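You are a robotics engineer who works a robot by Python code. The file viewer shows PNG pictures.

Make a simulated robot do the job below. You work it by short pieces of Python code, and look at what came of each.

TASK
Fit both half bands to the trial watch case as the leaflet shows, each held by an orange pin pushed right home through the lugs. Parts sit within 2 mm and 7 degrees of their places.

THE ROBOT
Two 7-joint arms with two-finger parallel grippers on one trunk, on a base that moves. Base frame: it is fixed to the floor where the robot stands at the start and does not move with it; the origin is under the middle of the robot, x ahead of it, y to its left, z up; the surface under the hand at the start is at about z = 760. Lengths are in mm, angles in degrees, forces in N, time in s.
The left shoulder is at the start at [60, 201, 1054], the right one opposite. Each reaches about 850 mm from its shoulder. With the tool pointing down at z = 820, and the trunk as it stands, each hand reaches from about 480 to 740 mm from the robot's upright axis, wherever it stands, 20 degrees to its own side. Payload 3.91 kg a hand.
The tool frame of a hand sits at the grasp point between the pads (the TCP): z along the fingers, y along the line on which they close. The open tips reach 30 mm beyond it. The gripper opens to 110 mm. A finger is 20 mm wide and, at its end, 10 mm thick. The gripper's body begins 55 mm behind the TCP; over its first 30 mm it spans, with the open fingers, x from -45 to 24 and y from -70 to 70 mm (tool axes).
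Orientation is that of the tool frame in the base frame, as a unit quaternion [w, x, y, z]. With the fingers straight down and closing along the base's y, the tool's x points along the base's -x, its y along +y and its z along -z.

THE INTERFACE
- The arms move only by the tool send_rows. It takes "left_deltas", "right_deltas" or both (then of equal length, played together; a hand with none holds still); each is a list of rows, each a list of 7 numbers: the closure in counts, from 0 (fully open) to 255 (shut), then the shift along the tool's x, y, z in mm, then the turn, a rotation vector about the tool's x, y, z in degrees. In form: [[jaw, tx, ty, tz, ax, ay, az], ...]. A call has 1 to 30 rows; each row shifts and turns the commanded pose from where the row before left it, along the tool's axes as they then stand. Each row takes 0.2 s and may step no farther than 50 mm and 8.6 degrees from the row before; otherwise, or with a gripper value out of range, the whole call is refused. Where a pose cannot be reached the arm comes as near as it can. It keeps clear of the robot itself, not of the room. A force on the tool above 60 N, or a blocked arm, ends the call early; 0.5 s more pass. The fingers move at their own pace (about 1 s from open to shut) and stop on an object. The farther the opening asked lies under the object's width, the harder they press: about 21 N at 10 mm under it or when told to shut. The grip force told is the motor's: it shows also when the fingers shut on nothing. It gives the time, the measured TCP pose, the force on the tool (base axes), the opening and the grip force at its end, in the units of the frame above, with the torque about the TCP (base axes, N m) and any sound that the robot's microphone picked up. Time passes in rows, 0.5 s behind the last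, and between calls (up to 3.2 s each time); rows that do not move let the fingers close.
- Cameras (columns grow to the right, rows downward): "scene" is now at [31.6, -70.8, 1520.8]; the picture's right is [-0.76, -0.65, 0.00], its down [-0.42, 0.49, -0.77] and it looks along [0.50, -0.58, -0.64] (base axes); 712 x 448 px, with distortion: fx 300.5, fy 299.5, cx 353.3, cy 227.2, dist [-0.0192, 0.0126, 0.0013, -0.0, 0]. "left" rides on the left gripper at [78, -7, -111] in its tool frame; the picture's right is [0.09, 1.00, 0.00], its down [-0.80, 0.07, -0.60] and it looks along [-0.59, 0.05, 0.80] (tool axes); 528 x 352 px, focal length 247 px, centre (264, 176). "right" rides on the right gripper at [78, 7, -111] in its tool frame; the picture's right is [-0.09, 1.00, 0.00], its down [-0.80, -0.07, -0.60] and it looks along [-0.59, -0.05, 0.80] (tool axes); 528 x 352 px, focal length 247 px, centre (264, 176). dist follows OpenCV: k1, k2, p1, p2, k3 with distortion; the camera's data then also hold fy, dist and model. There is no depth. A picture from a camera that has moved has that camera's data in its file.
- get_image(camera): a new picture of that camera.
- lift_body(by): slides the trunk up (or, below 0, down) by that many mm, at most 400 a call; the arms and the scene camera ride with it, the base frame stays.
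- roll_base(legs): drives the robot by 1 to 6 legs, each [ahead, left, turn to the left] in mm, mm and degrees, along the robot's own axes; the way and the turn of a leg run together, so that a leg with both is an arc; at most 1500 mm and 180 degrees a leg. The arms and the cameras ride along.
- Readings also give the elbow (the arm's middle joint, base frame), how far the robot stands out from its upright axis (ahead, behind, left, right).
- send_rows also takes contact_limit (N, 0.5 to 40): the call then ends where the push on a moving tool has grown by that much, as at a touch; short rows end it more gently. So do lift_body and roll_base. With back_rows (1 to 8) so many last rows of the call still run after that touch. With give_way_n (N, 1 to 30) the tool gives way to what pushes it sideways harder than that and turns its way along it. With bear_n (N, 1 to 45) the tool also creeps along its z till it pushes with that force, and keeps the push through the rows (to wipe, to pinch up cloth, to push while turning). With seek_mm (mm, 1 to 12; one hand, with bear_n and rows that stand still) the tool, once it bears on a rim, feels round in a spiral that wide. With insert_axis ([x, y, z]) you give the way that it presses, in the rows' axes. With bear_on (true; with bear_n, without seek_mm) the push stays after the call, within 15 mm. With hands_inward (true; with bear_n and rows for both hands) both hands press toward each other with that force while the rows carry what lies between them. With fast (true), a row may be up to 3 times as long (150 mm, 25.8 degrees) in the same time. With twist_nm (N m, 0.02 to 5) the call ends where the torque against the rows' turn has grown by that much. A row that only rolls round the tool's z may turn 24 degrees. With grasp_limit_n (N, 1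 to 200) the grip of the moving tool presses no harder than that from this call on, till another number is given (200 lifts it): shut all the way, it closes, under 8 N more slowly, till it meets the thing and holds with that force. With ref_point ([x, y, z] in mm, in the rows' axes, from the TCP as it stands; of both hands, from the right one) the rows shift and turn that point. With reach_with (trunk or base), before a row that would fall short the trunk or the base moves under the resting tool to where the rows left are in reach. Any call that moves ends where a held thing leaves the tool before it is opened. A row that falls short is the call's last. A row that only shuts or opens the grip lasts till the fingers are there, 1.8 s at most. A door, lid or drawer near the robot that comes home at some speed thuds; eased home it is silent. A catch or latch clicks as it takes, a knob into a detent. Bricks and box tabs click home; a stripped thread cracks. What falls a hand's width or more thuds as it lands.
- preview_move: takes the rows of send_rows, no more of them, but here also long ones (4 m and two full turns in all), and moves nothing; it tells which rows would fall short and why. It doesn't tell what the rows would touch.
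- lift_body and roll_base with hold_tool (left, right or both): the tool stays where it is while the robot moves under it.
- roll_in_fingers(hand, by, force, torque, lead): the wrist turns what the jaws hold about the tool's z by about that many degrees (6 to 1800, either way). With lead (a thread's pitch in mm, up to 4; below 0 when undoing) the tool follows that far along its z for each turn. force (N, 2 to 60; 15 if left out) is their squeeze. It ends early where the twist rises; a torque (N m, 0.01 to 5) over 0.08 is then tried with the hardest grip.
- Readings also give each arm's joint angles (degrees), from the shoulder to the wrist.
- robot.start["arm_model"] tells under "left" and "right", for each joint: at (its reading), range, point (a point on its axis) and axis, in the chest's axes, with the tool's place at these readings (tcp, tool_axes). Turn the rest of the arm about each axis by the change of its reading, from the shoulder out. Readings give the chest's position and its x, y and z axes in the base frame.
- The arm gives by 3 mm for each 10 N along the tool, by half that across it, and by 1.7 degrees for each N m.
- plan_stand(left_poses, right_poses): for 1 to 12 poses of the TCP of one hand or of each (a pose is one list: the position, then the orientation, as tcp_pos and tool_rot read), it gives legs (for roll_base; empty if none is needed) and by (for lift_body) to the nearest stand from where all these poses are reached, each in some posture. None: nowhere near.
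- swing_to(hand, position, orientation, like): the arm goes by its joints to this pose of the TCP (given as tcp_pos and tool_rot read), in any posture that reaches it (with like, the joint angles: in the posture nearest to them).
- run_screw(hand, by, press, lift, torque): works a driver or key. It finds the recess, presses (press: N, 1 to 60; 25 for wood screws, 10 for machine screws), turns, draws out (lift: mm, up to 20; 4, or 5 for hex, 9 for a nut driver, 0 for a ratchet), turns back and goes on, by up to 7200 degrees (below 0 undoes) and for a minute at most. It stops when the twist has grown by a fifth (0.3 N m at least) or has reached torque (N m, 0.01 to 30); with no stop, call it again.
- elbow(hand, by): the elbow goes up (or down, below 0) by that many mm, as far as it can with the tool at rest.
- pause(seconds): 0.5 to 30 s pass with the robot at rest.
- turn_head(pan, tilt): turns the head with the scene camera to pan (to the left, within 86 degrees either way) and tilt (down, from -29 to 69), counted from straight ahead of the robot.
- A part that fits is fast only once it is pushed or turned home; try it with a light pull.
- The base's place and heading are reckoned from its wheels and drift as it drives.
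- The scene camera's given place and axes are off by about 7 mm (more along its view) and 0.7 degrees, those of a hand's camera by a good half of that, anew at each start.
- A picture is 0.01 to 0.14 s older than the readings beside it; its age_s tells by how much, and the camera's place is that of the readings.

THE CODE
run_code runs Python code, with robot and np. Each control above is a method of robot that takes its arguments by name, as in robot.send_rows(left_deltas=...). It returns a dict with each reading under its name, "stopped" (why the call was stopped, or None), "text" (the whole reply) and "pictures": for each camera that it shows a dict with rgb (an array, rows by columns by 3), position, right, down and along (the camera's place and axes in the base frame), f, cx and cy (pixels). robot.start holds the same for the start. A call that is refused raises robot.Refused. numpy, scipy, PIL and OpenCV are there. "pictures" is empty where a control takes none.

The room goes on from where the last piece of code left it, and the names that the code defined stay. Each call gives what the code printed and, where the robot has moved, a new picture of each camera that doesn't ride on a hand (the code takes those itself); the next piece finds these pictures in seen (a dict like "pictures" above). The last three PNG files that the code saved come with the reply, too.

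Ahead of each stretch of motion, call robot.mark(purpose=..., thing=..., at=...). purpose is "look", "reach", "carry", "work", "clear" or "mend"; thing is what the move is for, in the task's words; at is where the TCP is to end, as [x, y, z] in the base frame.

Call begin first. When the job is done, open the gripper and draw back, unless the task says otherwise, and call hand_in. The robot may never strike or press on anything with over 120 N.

Request:
begin()

```text
The code runs in /workdir/runs/start0.
time_s: 0.0
left_tcp_pos: [442.6, -56.9, 1017.5]
left_tool_rot: [-0.001, 0.0, 1.0, 0.001]
left_contact_force: [-0.2, 0.6, 0.2]
left_torque: [-0.01, -0.02, -0.03]
left_opening: 110.0
left_gripper_force: 0.0
left_joint angles: [-42.2, 42.7, -6.2, 82.3, -12.6, 68.0, 43.2]
left_elbow: [229.4, 141.6, 1340.5]
right_tcp_pos: [287.2, -426.5, 1017.9]
right_tool_rot: [-0.002, 0.001, 1.0, 0.001]
right_contact_force: [0.3, 0.8, 0.0]
right_torque: [0.01, 0.02, -0.03]
right_opening: 110.3
right_gripper_force: 0.1
right_joint angles: [14.9, -4.1, -17.8, 112.6, -20.5, 61.6, -24.5]
right_elbow: [34.5, -310.4, 1370.1]
trunk travel left (down, up): [-498.0, 92.0]
robot x, y, heading: [3.5, 2.3, 0.2]
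stands out: [495.0, 287.0, 298.0, 496.0]
chest position: [2.4, -1.4, 1053.0]
chest axes: [[1.0, 0.0, -0.0013], [0.0, 1.0, 0.0011], [0.0013, -0.0011, 1.0]]
head pan, tilt: [-49.3, 40.0]
at 0 s; pictures: scene
```

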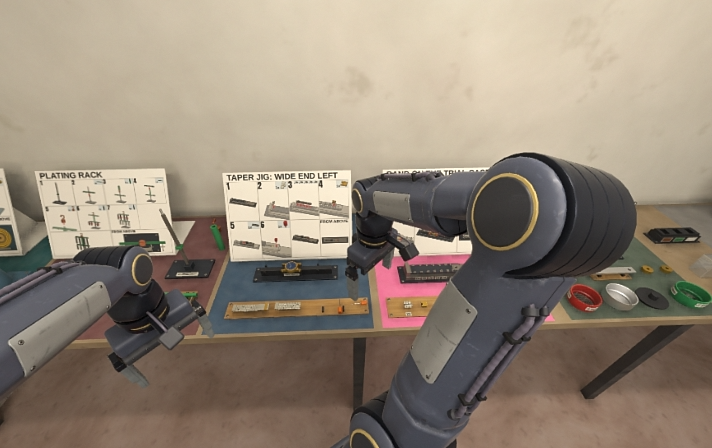

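```python
import json
from PIL import Image
print(robot.start.keys())
print(json.dumps(robot.start['arm_model'], default=str))
def save(p, name, s=2):
    im = Image.fromarray(p['rgb'])
    im = im.resize((im.width*s, im.height*s), Image.LANCZOS)
    im.save(name)
P={}
for c in ['scene','left','right']:
    r = robot.get_image(camera=c)
    p = r['pictures'][c]
    P[c]=p
    print(c, {k:v for k,v in p.items() if k!='rgb'})
    save(p, c+'.png')
print(r['text'])
```

```text
dict_keys(['stopped', 'text', 'time_s', 'left_tcp_pos', 'left_tool_rot', 'left_contact_force', 'left_torque', 'left_opening', 'left_gripper_force', 'left_joint angles', 'left_elbow', 'right_tcp_pos', 'right_tool_rot', 'right_contact_force', 'right_torque', 'right_opening', 'right_gripper_force', 'right_joint angles', 'right_elbow', 'trunk travel left (down, up)', 'robot x, y, heading', 'stands out', 'chest position', 'chest axes', 'head pan, tilt', 'pictures', 'arm_model'])
{"left": {"at": [-42.22, 42.72, -6.22, 82.29, -12.58, 67.97, 43.24], "range": [[-129.0, 129.0], [-84.0, 118.0], [-147.0, 147.0], [2.0, 152.0], [-164.0, 164.0], [-115.0, 115.0], [-172.0, 172.0]], "point": [[58.8, 147.2, -151.0], [58.6, 202.6, 0.1], [109.4, 184.8, 86.0], [228.0, 143.3, 286.5], [295.5, 79.9, 249.2], [439.0, -55.0, 170.0], [439.1, -55.0, 100.0]], "axis": [[-0.0013, 0.3439, 0.939], [0.6723, 0.6954, -0.2538], [-0.5013, 0.1754, -0.8473], [0.6094, 0.7668, -0.2018], [-0.676, 0.6354, 0.3732], [0.685, 0.7286, 0.0003], [-0.0018, 0.0012, 1.0]], "slides": [false, false, false, false, false, false, false], "tcp": [439.3, -55.2, -35.0], "tool_axes": [[-1.0, 0.0, -0.0018], [0.0, 1.0, -0.0012], [0.0018, -0.0012, -1.0]]}, "right": {"at": [14.95, -4.08, -17.83, 112.65, -20.55, 61.58, -24.52], "range": [[-129.0, 129.0], [-84.0, 118.0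], [-147.0, 147.0], [2.0, 152.0], [-164.0, 164.0], [-115.0, 115.0], [-172.0, 172.0]], "point": [[58.8, -145.2, -150.7], [58.6, -200.2, 0.5], [51.5, -233.1, 96.2], [34.9, -309.7, 319.5], [114.9, -346.2, 272.1], [284.8, -423.7, 171.5], [284.9, -423.8, 101.5]], "axis": [[0.0013, 0.3419, -0.9398], [0.2575, 0.9079, 0.3306], [-0.07, -0.3238, 0.9436], [0.5402, 0.7829, 0.3087], [0.8009, -0.3657, -0.4742], [0.4151, 0.9098, -0.0004], [0.0016, -0.0011, -1.0]], "slides": [false, false, false, false, false, false, false], "tcp": [285.2, -424.0, -33.5], "tool_axes": [[-1.0, 0.0001, -0.0016], [0.0001, 1.0, -0.0011], [0.0016, -0.0011, -1.0]]}}
scene {'position': array([  31.6,  -70.8, 1520.8]), 'right': array([-7.579e-01, -6.524e-01,  3.000e-04]), 'down': array([-0.4202,  0.4878, -0.7652]), 'along': array([ 0.4991, -0.58  , -0.6438]), 'f': 300.5, 'cx': 353.3, 'cy': 227.2, 'fy': 299.5, 'dist': array([-0.0192,  0.0126,  0.0013, -0.    ,  0.    ]), 'model': 'radial', 'age_s': 0.024}
left {'position': array([ 364.6,  -64.8, 1128.4]), 'right': array([-0.0881,  0.9961,  0.0021]), 'down': array([0.8021, 0.0697, 0.5931]), 'along': array([ 0.5907,  0.0539, -0.8051]), 'f': 247.0, 'cx': 264.0, 'cy': 176.0, 'age_s': 0.043}
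right {'position': array([ 209.4, -419.1, 1129.8]), 'right': array([8.830e-02, 9.961e-01, 8.000e-04]), 'down': array([ 0.8018, -0.0715,  0.5933]), 'along': array([ 0.591 , -0.0518, -0.805 ]), 'f': 247.0, 'cx': 264.0, 'cy': 176.0, 'age_s': 0.046}
taken
at 0 s; pictures: scene.png, left.png, right.png
```

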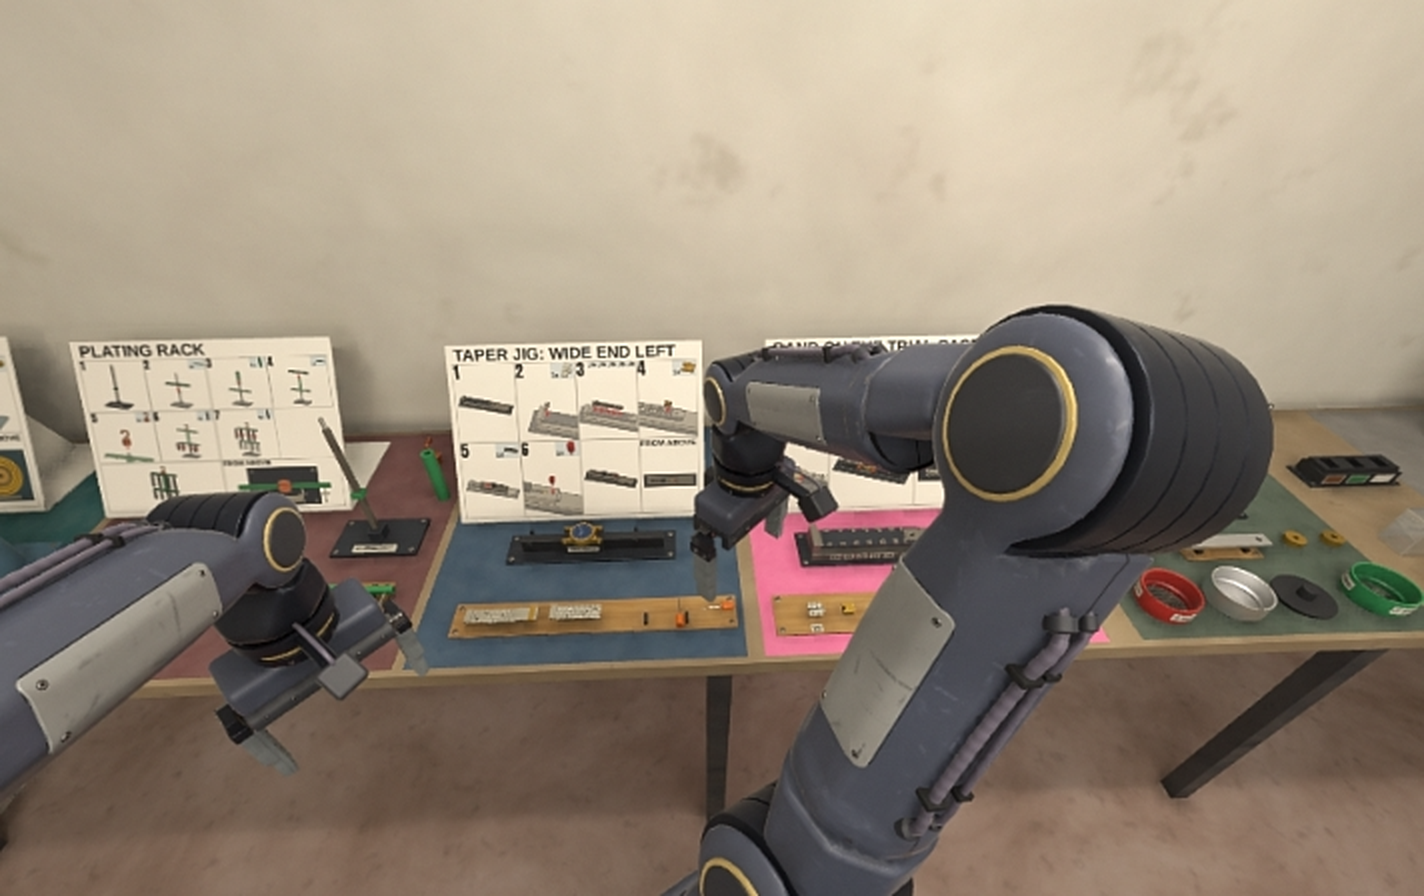

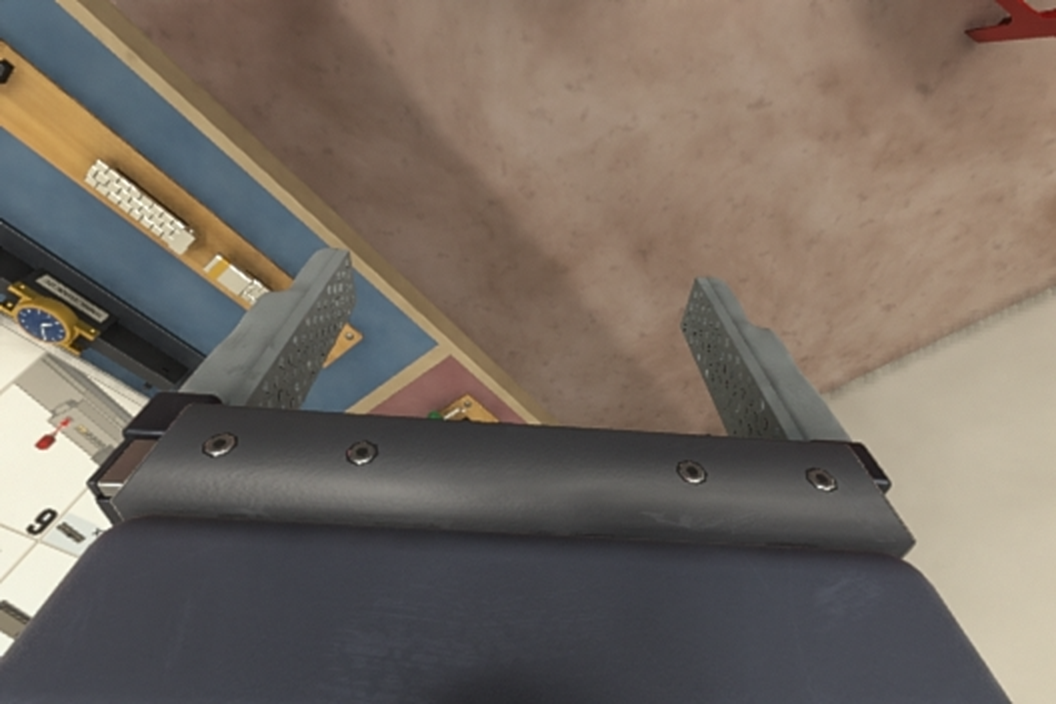

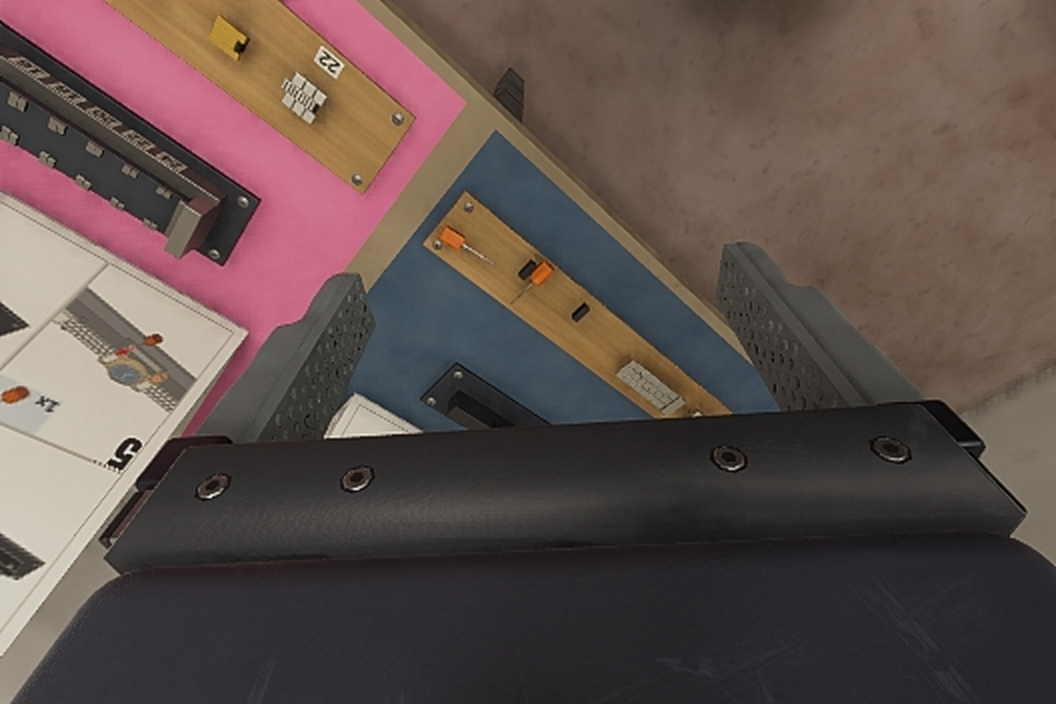

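```python
import cv2
from scipy.spatial.transform import Rotation as Rot
def ray(p,u,v):
    fy=p.get('fy',p['f'])
    if 'dist' in p and p['dist'] is not None:
        K=np.array([[p['f'],0,p['cx']],[0,fy,p['cy']],[0,0,1.]])
        x,y=cv2.undistortPoints(np.array([[[u,v]]],float),K,np.array(p['dist'],float))[0,0]
    else:
        x,y=(u-p['cx'])/p['f'],(v-p['cy'])/fy
    d=np.array(p['right'])*x+np.array(p['down'])*y+np.array(p['along'])
    return np.array(p['position'],float), d/np.linalg.norm(d)
def onz(p,u,v,z):
    o,d=ray(p,u,v); return o+d*(z-o[2])/d[2]
def proj(p,X):
    X=np.atleast_2d(np.array(X,float))-p['position']
    c=np.stack([X@p['right'],X@p['down'],X@p['along']],1)
    fy=p.get('fy',p['f'])
    if 'dist' in p and p['dist'] is not None:
        K=np.array([[p['f'],0,p['cx']],[0,fy,p['cy']],[0,0,1.]])
        return cv2.projectPoints(c,np.zeros(3),np.zeros(3),K,np.array(p['dist'],float))[0][:,0]
    return np.stack([c[:,0]/c[:,2]*p['f']+p['cx'],c[:,1]/c[:,2]*fy+p['cy']],1)
def tri(obs):
    A=np.zeros((3,3));b=np.zeros(3)
    rs=[ray(*o) for o in obs]
    for o,d in rs:
        M=np.eye(3)-np.outer(d,d);A+=M;b+=M@o
    X=np.linalg.solve(A,b)
    return X,[float(np.linalg.norm(np.cross(X-o,d))) for o,d in rs]
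from PIL import ImageDraw
def crop(p,box,name,s=8,grid=10):
    x0,y0,x1,y1=box
    im=Image.fromarray(p['rgb'][y0:y1,x0:x1]).resize(((x1-x0)*s,(y1-y0)*s),Image.BICUBIC)
    if grid:
        d=ImageDraw.Draw(im)
        for x in range((x0//grid+1)*grid,x1,grid):
            X=(x-x0+0.5)*s; d.line([X,0,X,8],fill=(255,255,0)); d.text((X+2,8),str(x),fill=(255,255,0))
        for y in range((y0//grid+1)*grid,y1,grid):
            Y=(y-y0+0.5)*s; d.line([0,Y,8,Y],fill=(255,255,0)); d.text((10,Y-5),str(y),fill=(255,255,0))
    im.save(name); return im
np.set_printoptions(precision=2,suppress=True)
S=P['scene']
for n,(u,v) in dict(edgeL=(100,342),edgeM=(360,329),edgeR=(700,320),blueFL=(205,335),blueFR=(372,326),pinkFL=(383,327),boardFL=(224,319),boardFR=(369,313),boardBR=(367,298),boardBL=(229,302),fixFL=(253,282),fixFR=(338,279),leafL=(231,261),leafR=(350,259)).items():
    print(n,onz(S,u,v,760))
R0=P['right'];L0=P['left']
print('blueFR',tri([(S,372,326),(R0,249,65)]))
print('blueFL',tri([(S,205,335),(L0,219,172)]))
crop(S,(210,250,390,340),'a.png',8)
crop(R0,(200,85,340,205),'b.png',8)
crop(L0,(0,60,180,200),'c.png',7)
```

```text
edgeL [826.47  59.68 760.  ]
edgeM [ 317.09 -431.51  760.  ]
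edgeR [ -405.89 -1094.33   760.  ]
blueFL [ 629.42 -137.31  760.  ]
blueFR [ 297.4  -460.89  760.  ]
pinkFL [ 271.92 -478.63  760.  ]
boardFL [ 635.09 -199.23  760.  ]
boardFR [ 330.46 -488.9   760.  ]
boardBR [ 368.49 -526.92  760.  ]
boardBL [ 676.78 -241.3   760.  ]
fixFL [ 687.19 -335.17  760.  ]
fixFR [ 487.43 -524.07  760.  ]
leafL [ 824.29 -340.25  760.  ]
leafR [ 517.25 -617.56  760.  ]
blueFR (array([ 282.36, -443.35,  795.32]), [2.702322742035705, 2.70232274203572])
blueFL (array([ 751.77, -149.73,  600.68]), [2.6206892171913663, 2.620689217191427])
at 0 s; pictures: a.png, b.png, c.png
```

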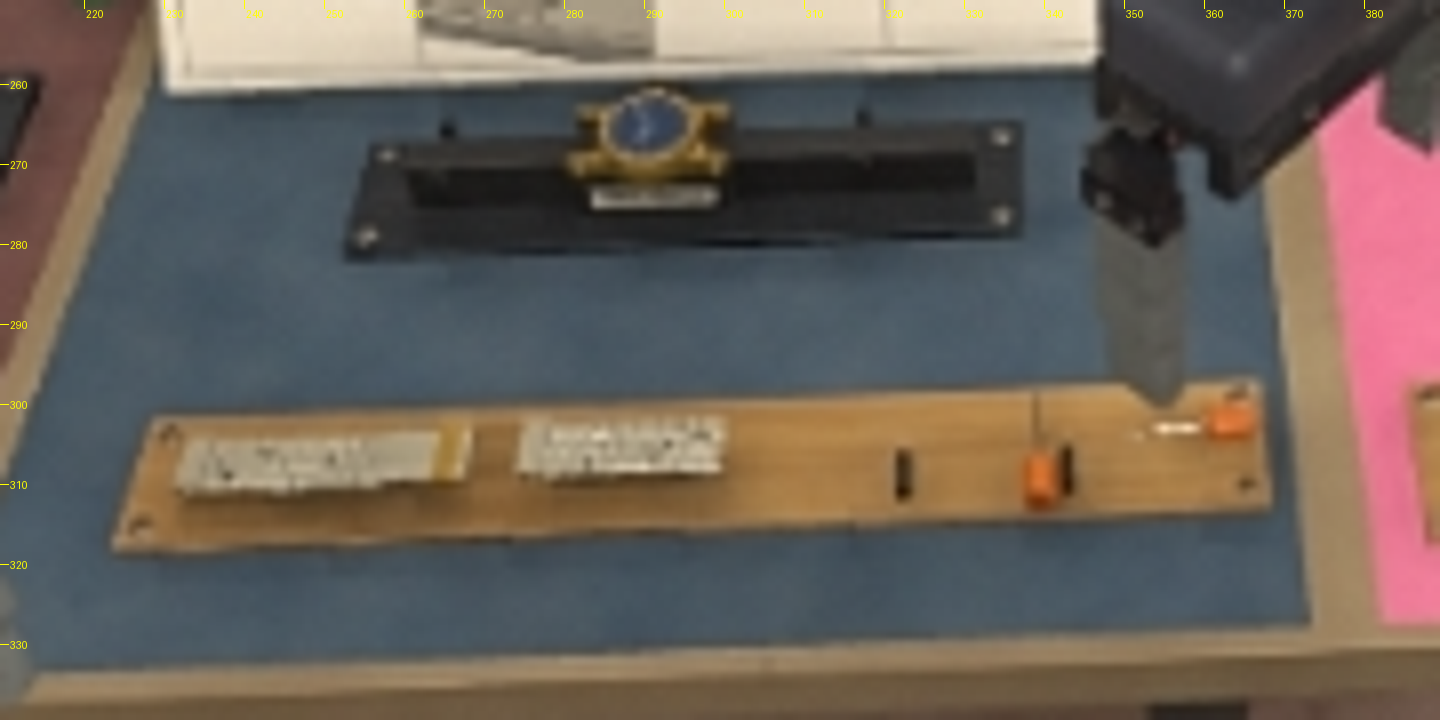

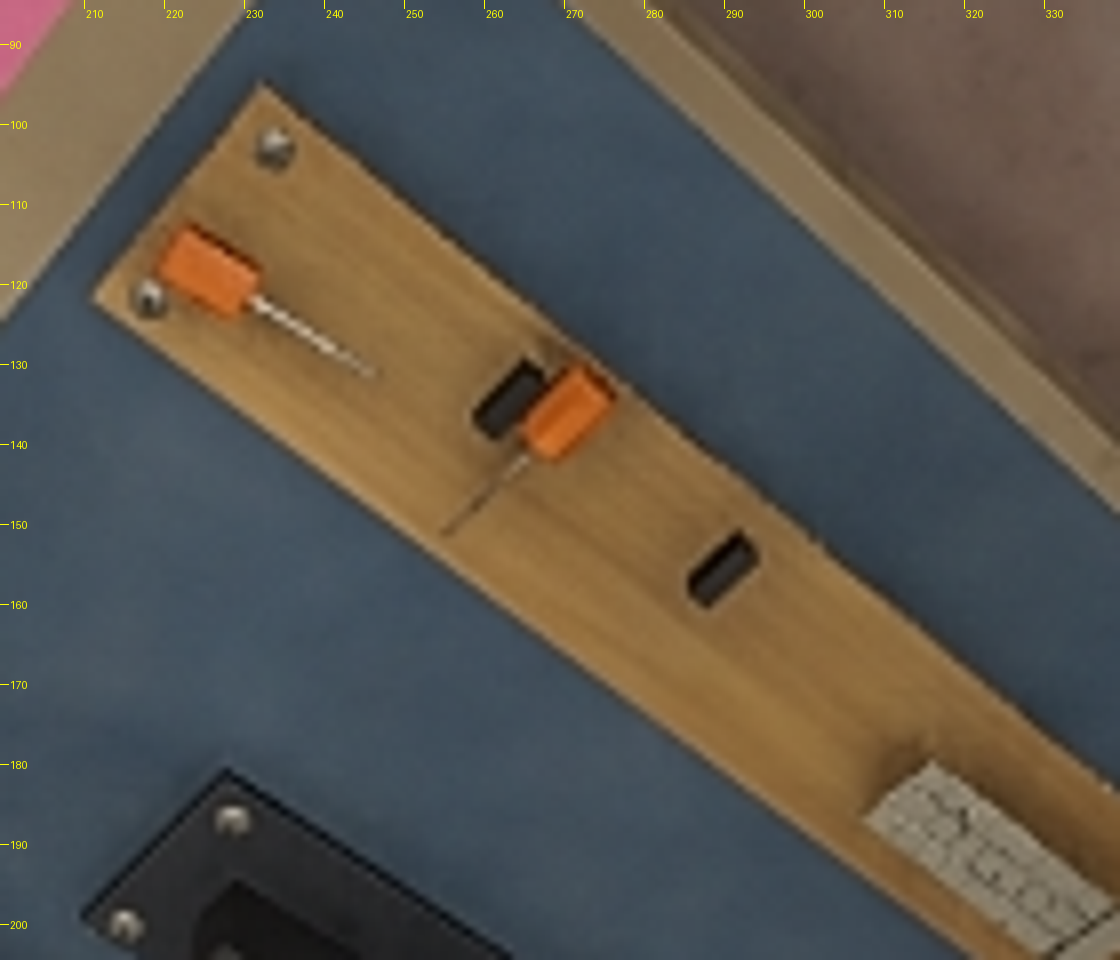

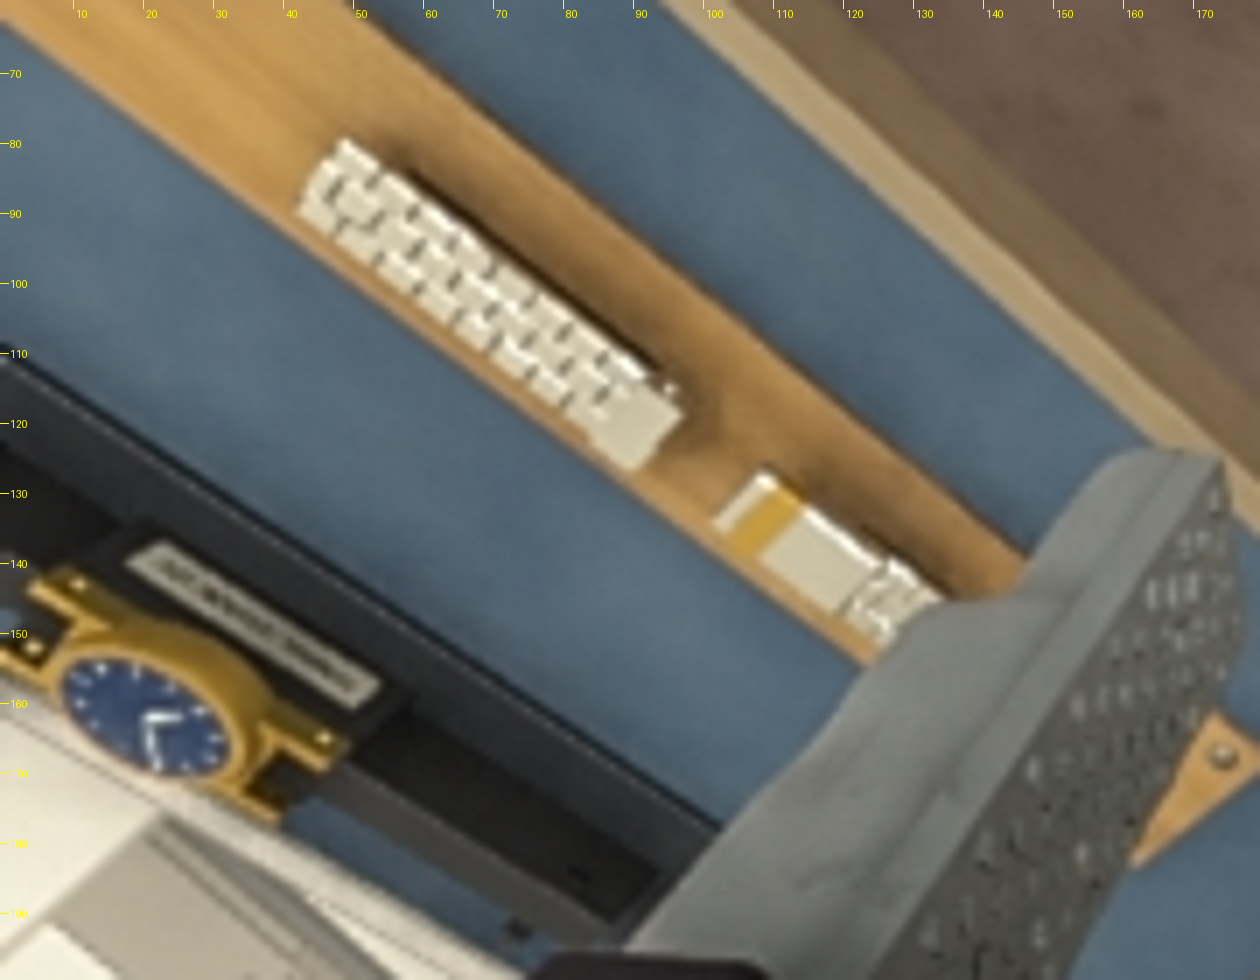

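```python
im=crop(R0,(0,85,135,330),'a.png',5,grid=0).rotate(150,expand=True,resample=Image.BICUBIC); im.save('a.png')
crop(S,(370,155,510,275),'b.png',8)
# board corners from two views
for n,o in dict(screwFR=[(S,365.2,310),(R0,233.8,103)],screwBR=[(S,364.3,298.4),(R0,218.1,121.8)],fixFR=[(S,334.6,276.5),(R0,228.5,186.8)],fixBR=[(S,334.6,266.5),(R0,215,200)],screwFL=[(S,226.8,315.2),(L0,174.3,167.6)],pin1=[(S,339.5,309),(R0,270.3,136)],pin2=[(S,363.2,302),(R0,225.5,118.5)],dial=[(S,290.7,265.3),(L0,20.5,161.7)],gold=[(S,265.3,306),(L0,109,134)]).items():
    print(n,tri(o), onz(*o[0],765), onz(*o[1],765))
```

```text
screwFR (array([ 329.35, -471.18,  793.49]), [2.119869507472113, 2.1198695074720306]) [ 343.37 -486.91  765.  ] [ 337.11 -475.83  765.  ]
screwBR (array([ 354.01, -497.78,  797.44]), [2.724157931015445, 2.724157931015282]) [ 371.58 -517.39  765.  ] [ 364.88 -505.38  765.  ]
fixFR (array([ 485.63, -508.64,  783.24]), [2.864570014779571, 2.8645700147796833]) [ 500.05 -521.58  765.  ] [ 496.57 -511.84  765.  ]
fixBR (array([ 516.36, -540.47,  781.58]), [2.953407036478354, 2.9534070364784966]) [ 530.38 -553.6   765.  ] [ 527.29 -544.21  765.  ]
screwFL (array([ 649.88, -213.06,  740.58]), [4.89470422596462, 4.894704225964509]) [ 636.32 -210.58  765.  ] [ 626.54 -201.27  765.  ]
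pin1 (array([ 385.05, -424.76,  794.79]), [2.991135154897121, 2.9911351548971745]) [ 403.02 -440.11  765.  ] [ 397.01 -425.1   765.  ]
pin2 (array([ 349.37, -486.28,  797.07]), [2.0314136634258904, 2.0314136634258984]) [ 365.77 -504.99  765.  ] [ 360.46 -492.74  765.  ]
dial (array([ 627.09, -448.93,  784.13]), [3.4591700645681067, 3.4591700645681023]) [ 647.12 -460.24  765.  ] [ 637.14 -467.33  765.  ]
gold (array([ 572.74, -301.05,  765.35]), [4.002240525727263, 4.002240525727218]) [ 577.62 -303.28  765.  ] [ 568.71 -298.33  765.  ]
at 0 s; pictures: a.png, b.png
```

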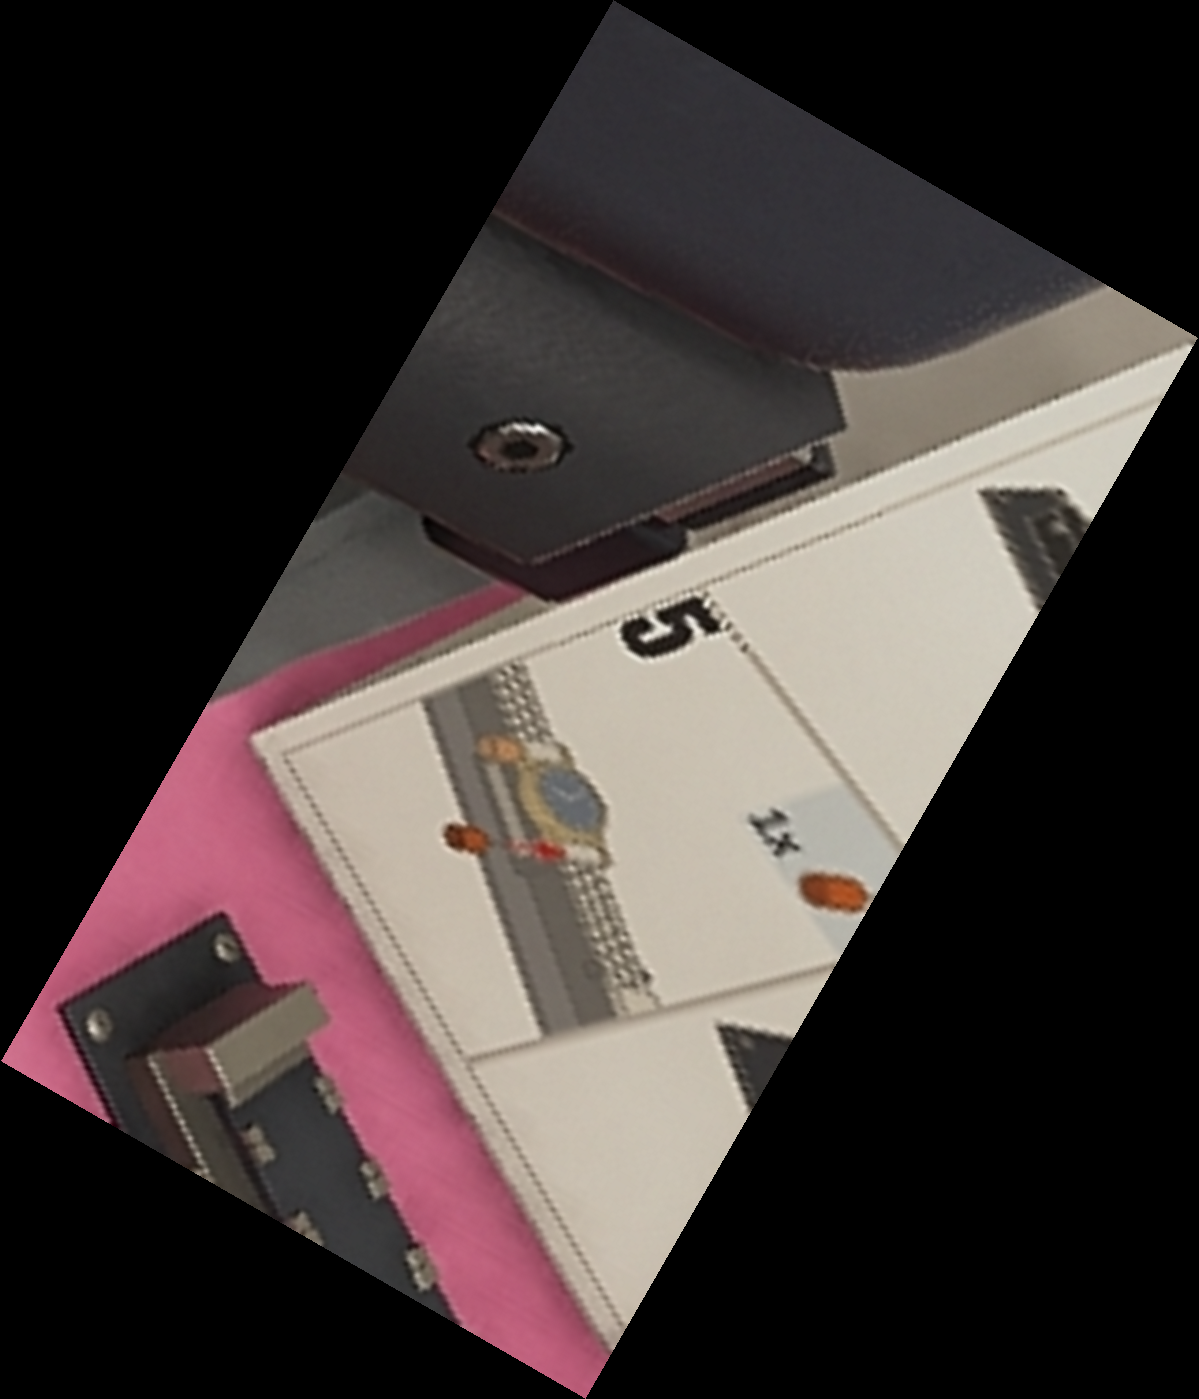

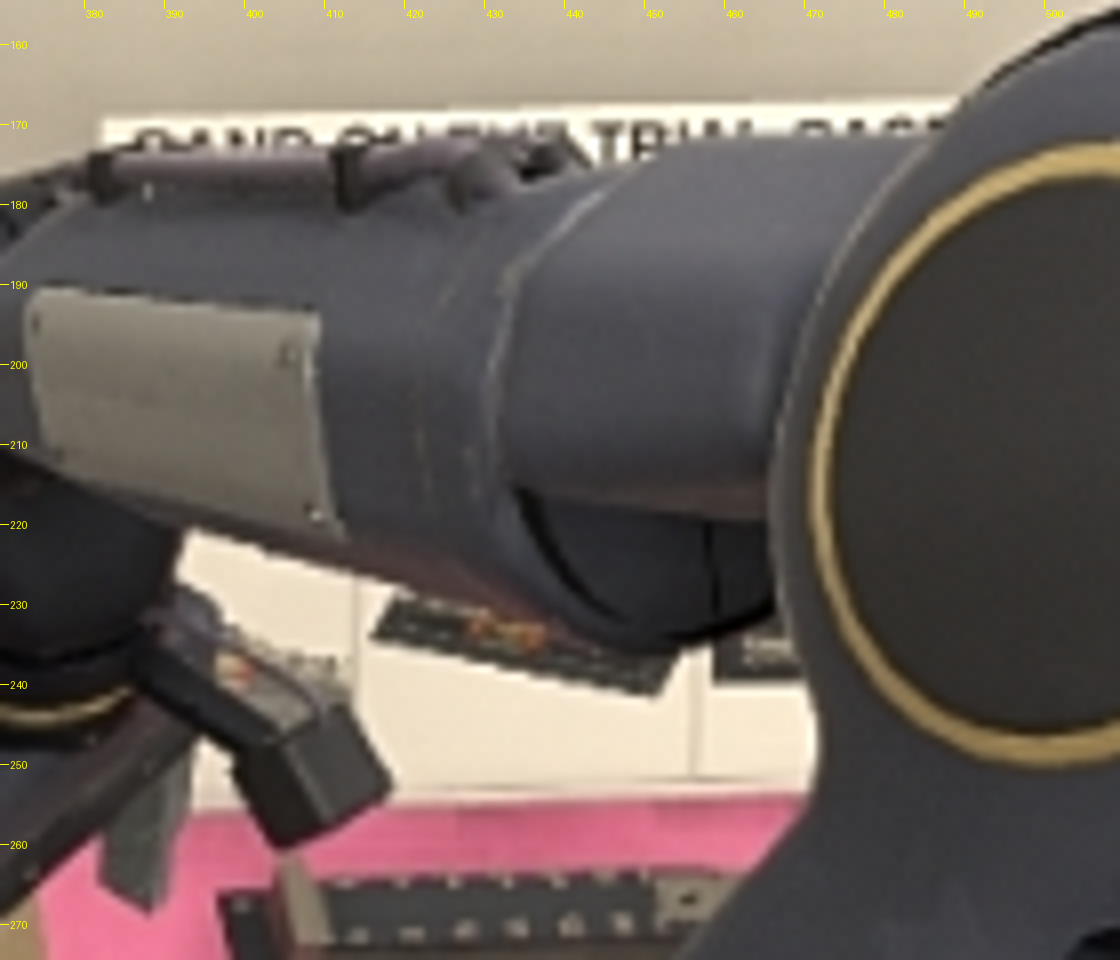

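```python
th=np.radians(-46.9)
def setT(th_):
    global TH,RT
    TH=th_; RT=Rot.from_euler('z',th_).as_matrix()
setT(th)
def toT(X): return np.array(X,float)@RT
def toB(X): return np.array(X,float)@RT.T
for z in [900,930,960,990,1020]:
    a=toT(onz(S,222.5,173,z));b=toT(onz(S,351,170,z));print(z,a,b,np.linalg.norm(a-b))
a=toT(onz(S,230.3,261.3,762));b=toT(onz(S,347,258.2,762));print(a,b)
def q2R(q): return Rot.from_quat([q[1],q[2],q[3],q[0]]).as_matrix()
def R2q(R):
    q=Rot.from_matrix(R).as_quat(); return [float(q[3]),float(q[0]),float(q[1]),float(q[2])]
DOWN=np.diag([-1.,1,-1])
def Rdown(yaw,pitch=0):
    # table frame; yaw 0: tool x toward robot ; pitch>0: fingers tilt toward tool -x (away from the camera side)
    return Rot.from_euler('z',yaw,degrees=True).as_matrix()@DOWN@Rot.from_euler('y',-pitch,degrees=True).as_matrix()
def pose(X,R): return [float(v) for v in toB(X)]+R2q(RT@R)
Lp=[pose([610,165,790],Rdown(-90)),pose([750,213,820],Rdown(90)),pose([750,213,880],Rdown(90)),pose([610,270,790],Rdown(-90)),pose([750,77,820],Rdown(-90))]
Rp=[pose([590,0,790],Rdown(0)),pose([606,-74,790],Rdown(90)),pose([730,173,820],Rdown(0)),pose([730,173,880],Rdown(0))]
r=robot.plan_stand(left_poses=Lp,right_poses=Rp); print(r['text'])
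```

```text
900 [1180.1   466.78  900.  ] [1181.31  -61.85  900.  ] 528.6338345392198
930 [1126.62  443.    930.  ] [1127.77  -60.08  930.  ] 503.08774073094554
960 [1073.13  419.22  960.  ] [1074.22  -58.32  960.  ] 477.54164692267136
990 [1019.64  395.44  990.  ] [1020.68  -56.55  990.  ] 451.99555311439735
1020 [ 966.16  371.66 1020.  ] [ 967.13  -54.78 1020.  ] 426.4494593061231
[808.37 370.39 762.  ] [806.71 -33.9  762.  ]
legs: [[225.0, -150.0, 0.0], [0.0, 0.0, -60.0]]
by: 0.0
at 0 s; pictures: scene
```

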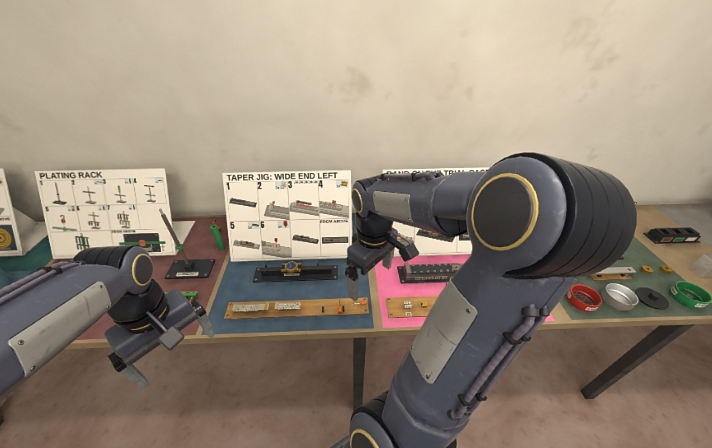

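```python
robot.mark(purpose="reach",thing="half bands and trial watch case",at=[float(v) for v in toB([615,73,1017])])
r=robot.roll_base(legs=[[0,0,-47.1],[175,125,0]])
print(r['text'])
def grab(c):
    r=robot.get_image(camera=c); p=dict(r['pictures'][c]); p['reading']={k:v for k,v in r.items() if k not in('pictures','text')}
    return p
S1=grab('scene');L1=grab('left');R1=grab('right')
print(S1['reading'])
save(S1,'a.png');save(L1,'b.png');save(R1,'c.png')
last=r
```

```text
time_s: 4.2
left_tcp_pos: [477.0, -403.7, 1017.5]
left_tool_rot: [0.0, 0.398, 0.917, 0.001]
left_contact_force: [-0.9, 0.1, 1.6]
left_torque: [-0.02, 0.0, -0.01]
left_opening: 110.0
left_gripper_force: 0.1
left_joint angles: [-42.2, 42.8, -6.2, 82.1, -12.6, 68.1, 43.2]
left_elbow: [478.9, -113.1, 1337.1]
right_tcp_pos: [102.5, -542.8, 1018.2]
right_tool_rot: [-0.001, 0.398, 0.917, 0.002]
right_contact_force: [-0.7, 1.2, 1.1]
right_torque: [0.01, 0.01, -0.01]
right_opening: 110.3
right_gripper_force: 0.0
right_joint angles: [14.9, -4.0, -17.8, 112.6, -20.5, 61.7, -24.5]
right_elbow: [14.1, -283.9, 1371.8]
trunk travel left (down, up): [-498.0, 92.0]
robot x, y, heading: [215.8, -42.7, -47.0]
stands out: [496.0, 287.0, 298.0, 496.0]
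chest position: [216.3, -42.8, 1053.9]
chest axes: [[0.6838, -0.7297, -0.0016], [0.7297, 0.6838, 0.001], [0.0003, -0.0019, 1.0]]
head pan, tilt: [-49.3, 40.0]
{'stopped': None, 'taken': ''}
at 4 s; pictures: scene, a.png, b.png, c.png
```

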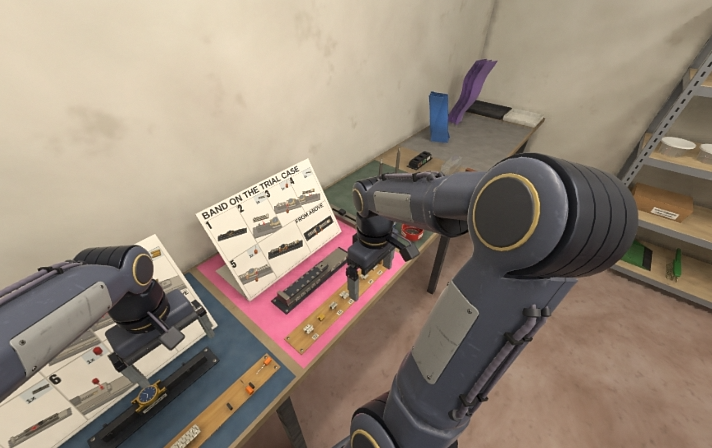

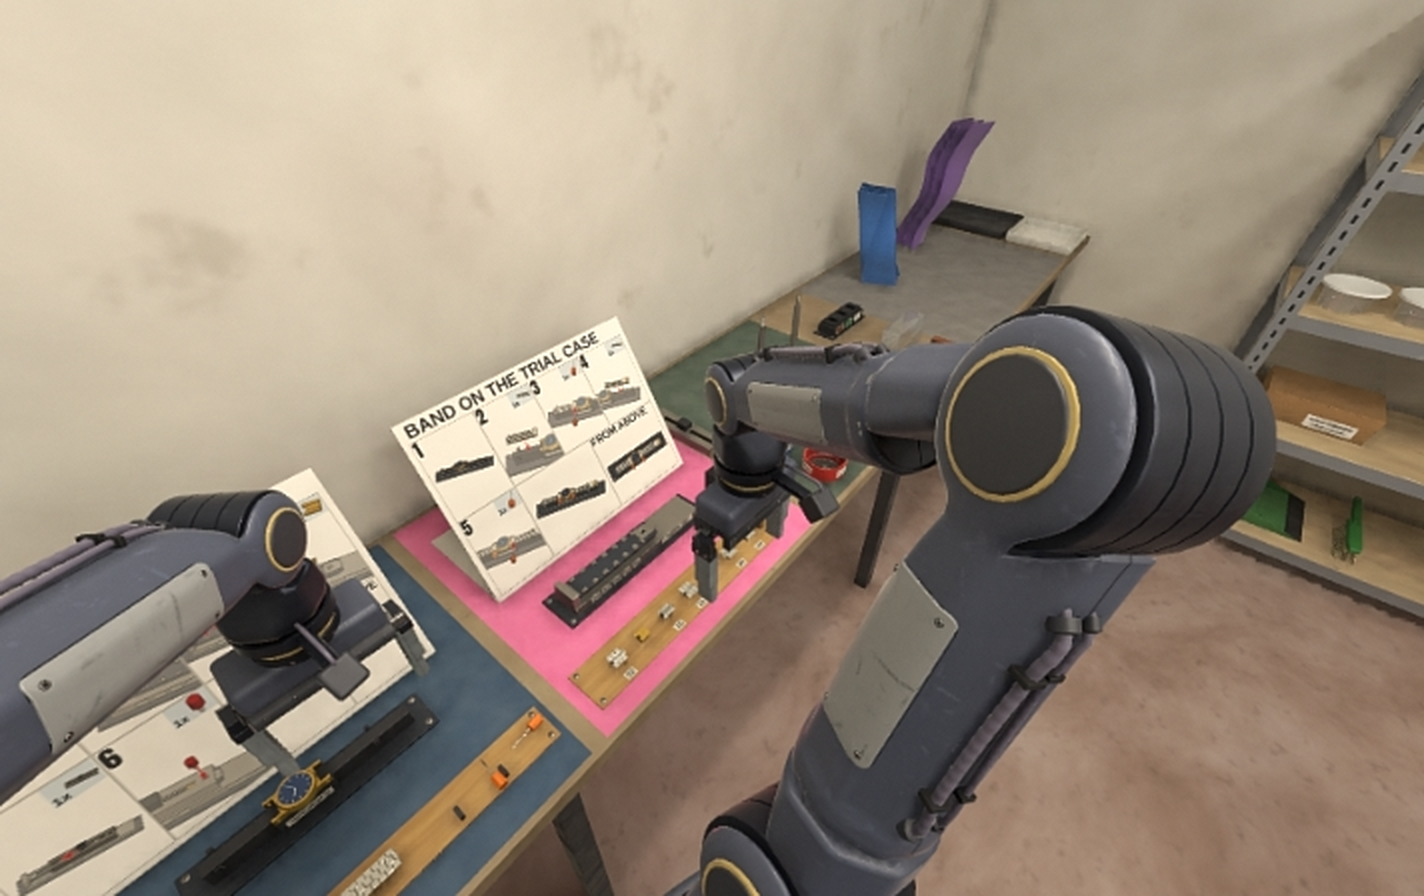

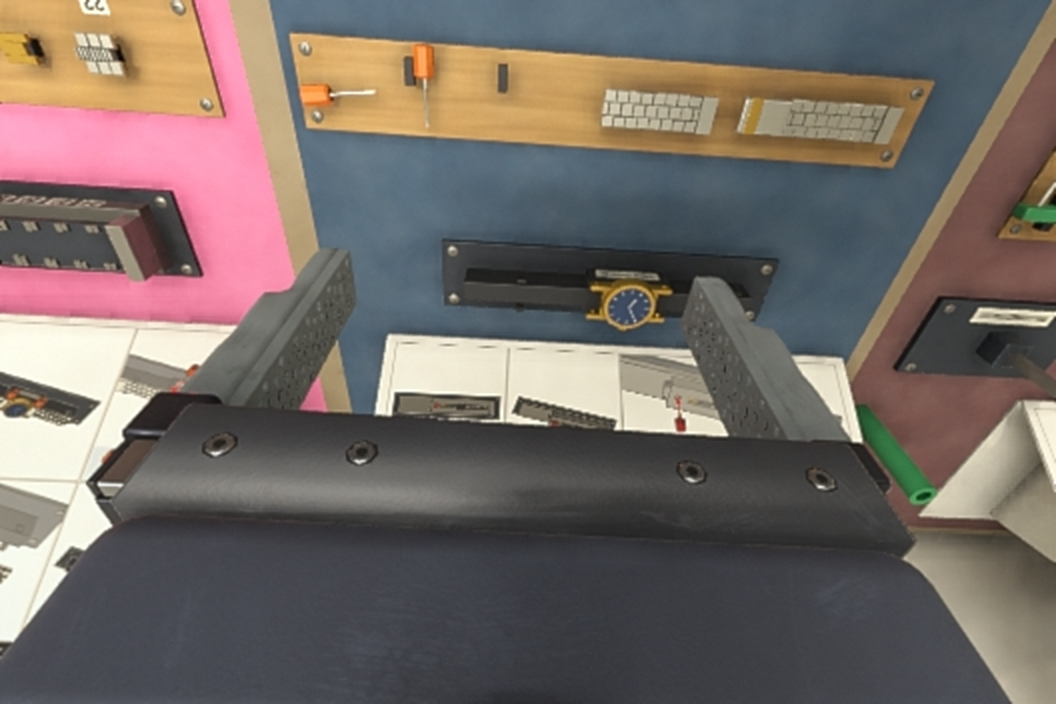

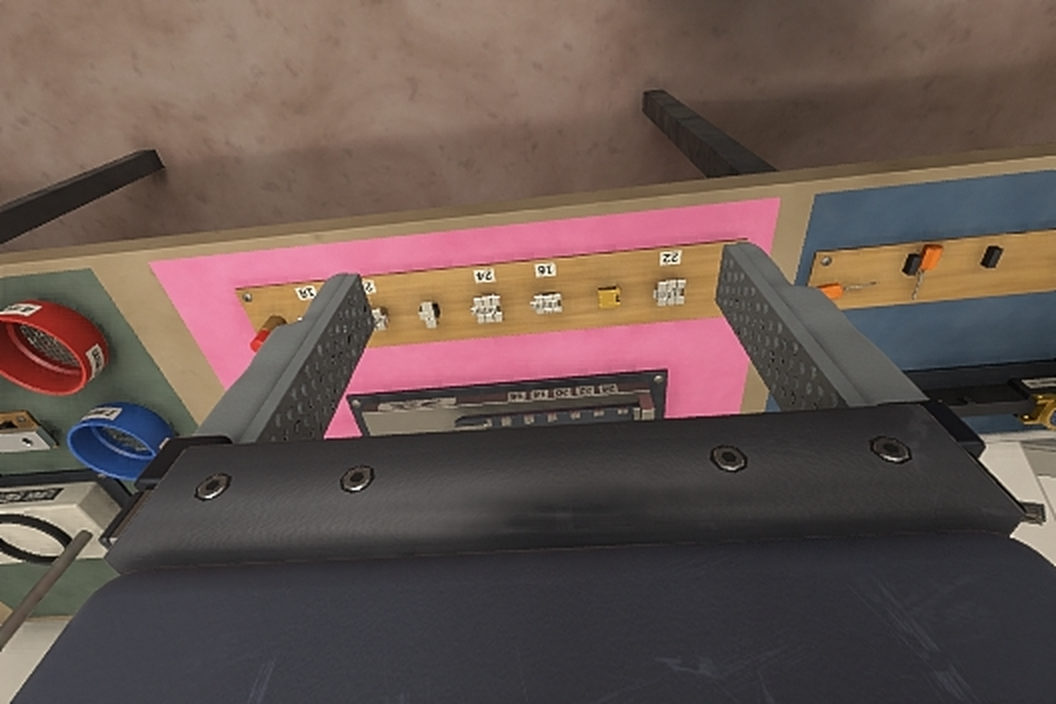

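```python
def grabN(c,n=6):
    ps=[robot.get_image(camera=c)['pictures'][c] for i in range(n)]
    p=dict(ps[-1]); p['flt']=np.mean([q['rgb'].astype(np.float32) for q in ps],0); p['rgb']=np.clip(p['flt']+0.5,0,255).astype(np.uint8)
    if c!='scene':
        p['tcp']=np.array(last[c+'_tcp_pos']); p['rot']=np.array(last[c+'_tool_rot']); p['hand']=c; p['opening']=last[c+'_opening']
    return p
S1=grabN('scene');L1=grabN('left');R1=grabN('right')
src=np.float32([[195,213],[308,158],[341,232],[249,300.5]]);dst=np.float32([[0,0],[1400,0],[1400,1050],[0,1050]])
Image.fromarray(cv2.warpPerspective(S1['rgb'],cv2.getPerspectiveTransform(src,dst),(1400,1050),flags=cv2.INTER_CUBIC)).save('a.png')
crop(L1,(135,5,475,185),'b.png',4)
crop(L1,(0,150,110,300),'c.png',7,grid=0).rotate(180).save('c.png')
print({k:v for k,v in L1.items() if k not in('rgb','flt')})
print(repr(L1['position'].tolist()),L1['right'].tolist(), last['left_tcp_pos'],last['left_tool_rot'])
```

```text
{'position': array([ 418.3, -352.1, 1127.5]), 'right': array([0.67, 0.74, 0.  ]), 'down': array([ 0.6 , -0.54,  0.59]), 'along': array([ 0.44, -0.39, -0.8 ]), 'f': 247.0, 'cx': 264.0, 'cy': 176.0, 'age_s': 0.039, 'tcp': array([ 477. , -403.7, 1017.5]), 'rot': array([0.  , 0.4 , 0.92, 0.  ]), 'hand': 'left', 'opening': 110.0}
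[418.3, -352.1, 1127.5] [0.6671, 0.7449, 0.0027] [477.0, -403.7, 1017.5] [0.0, 0.398, 0.917, 0.001]
at 4 s; pictures: a.png, b.png, c.png
```

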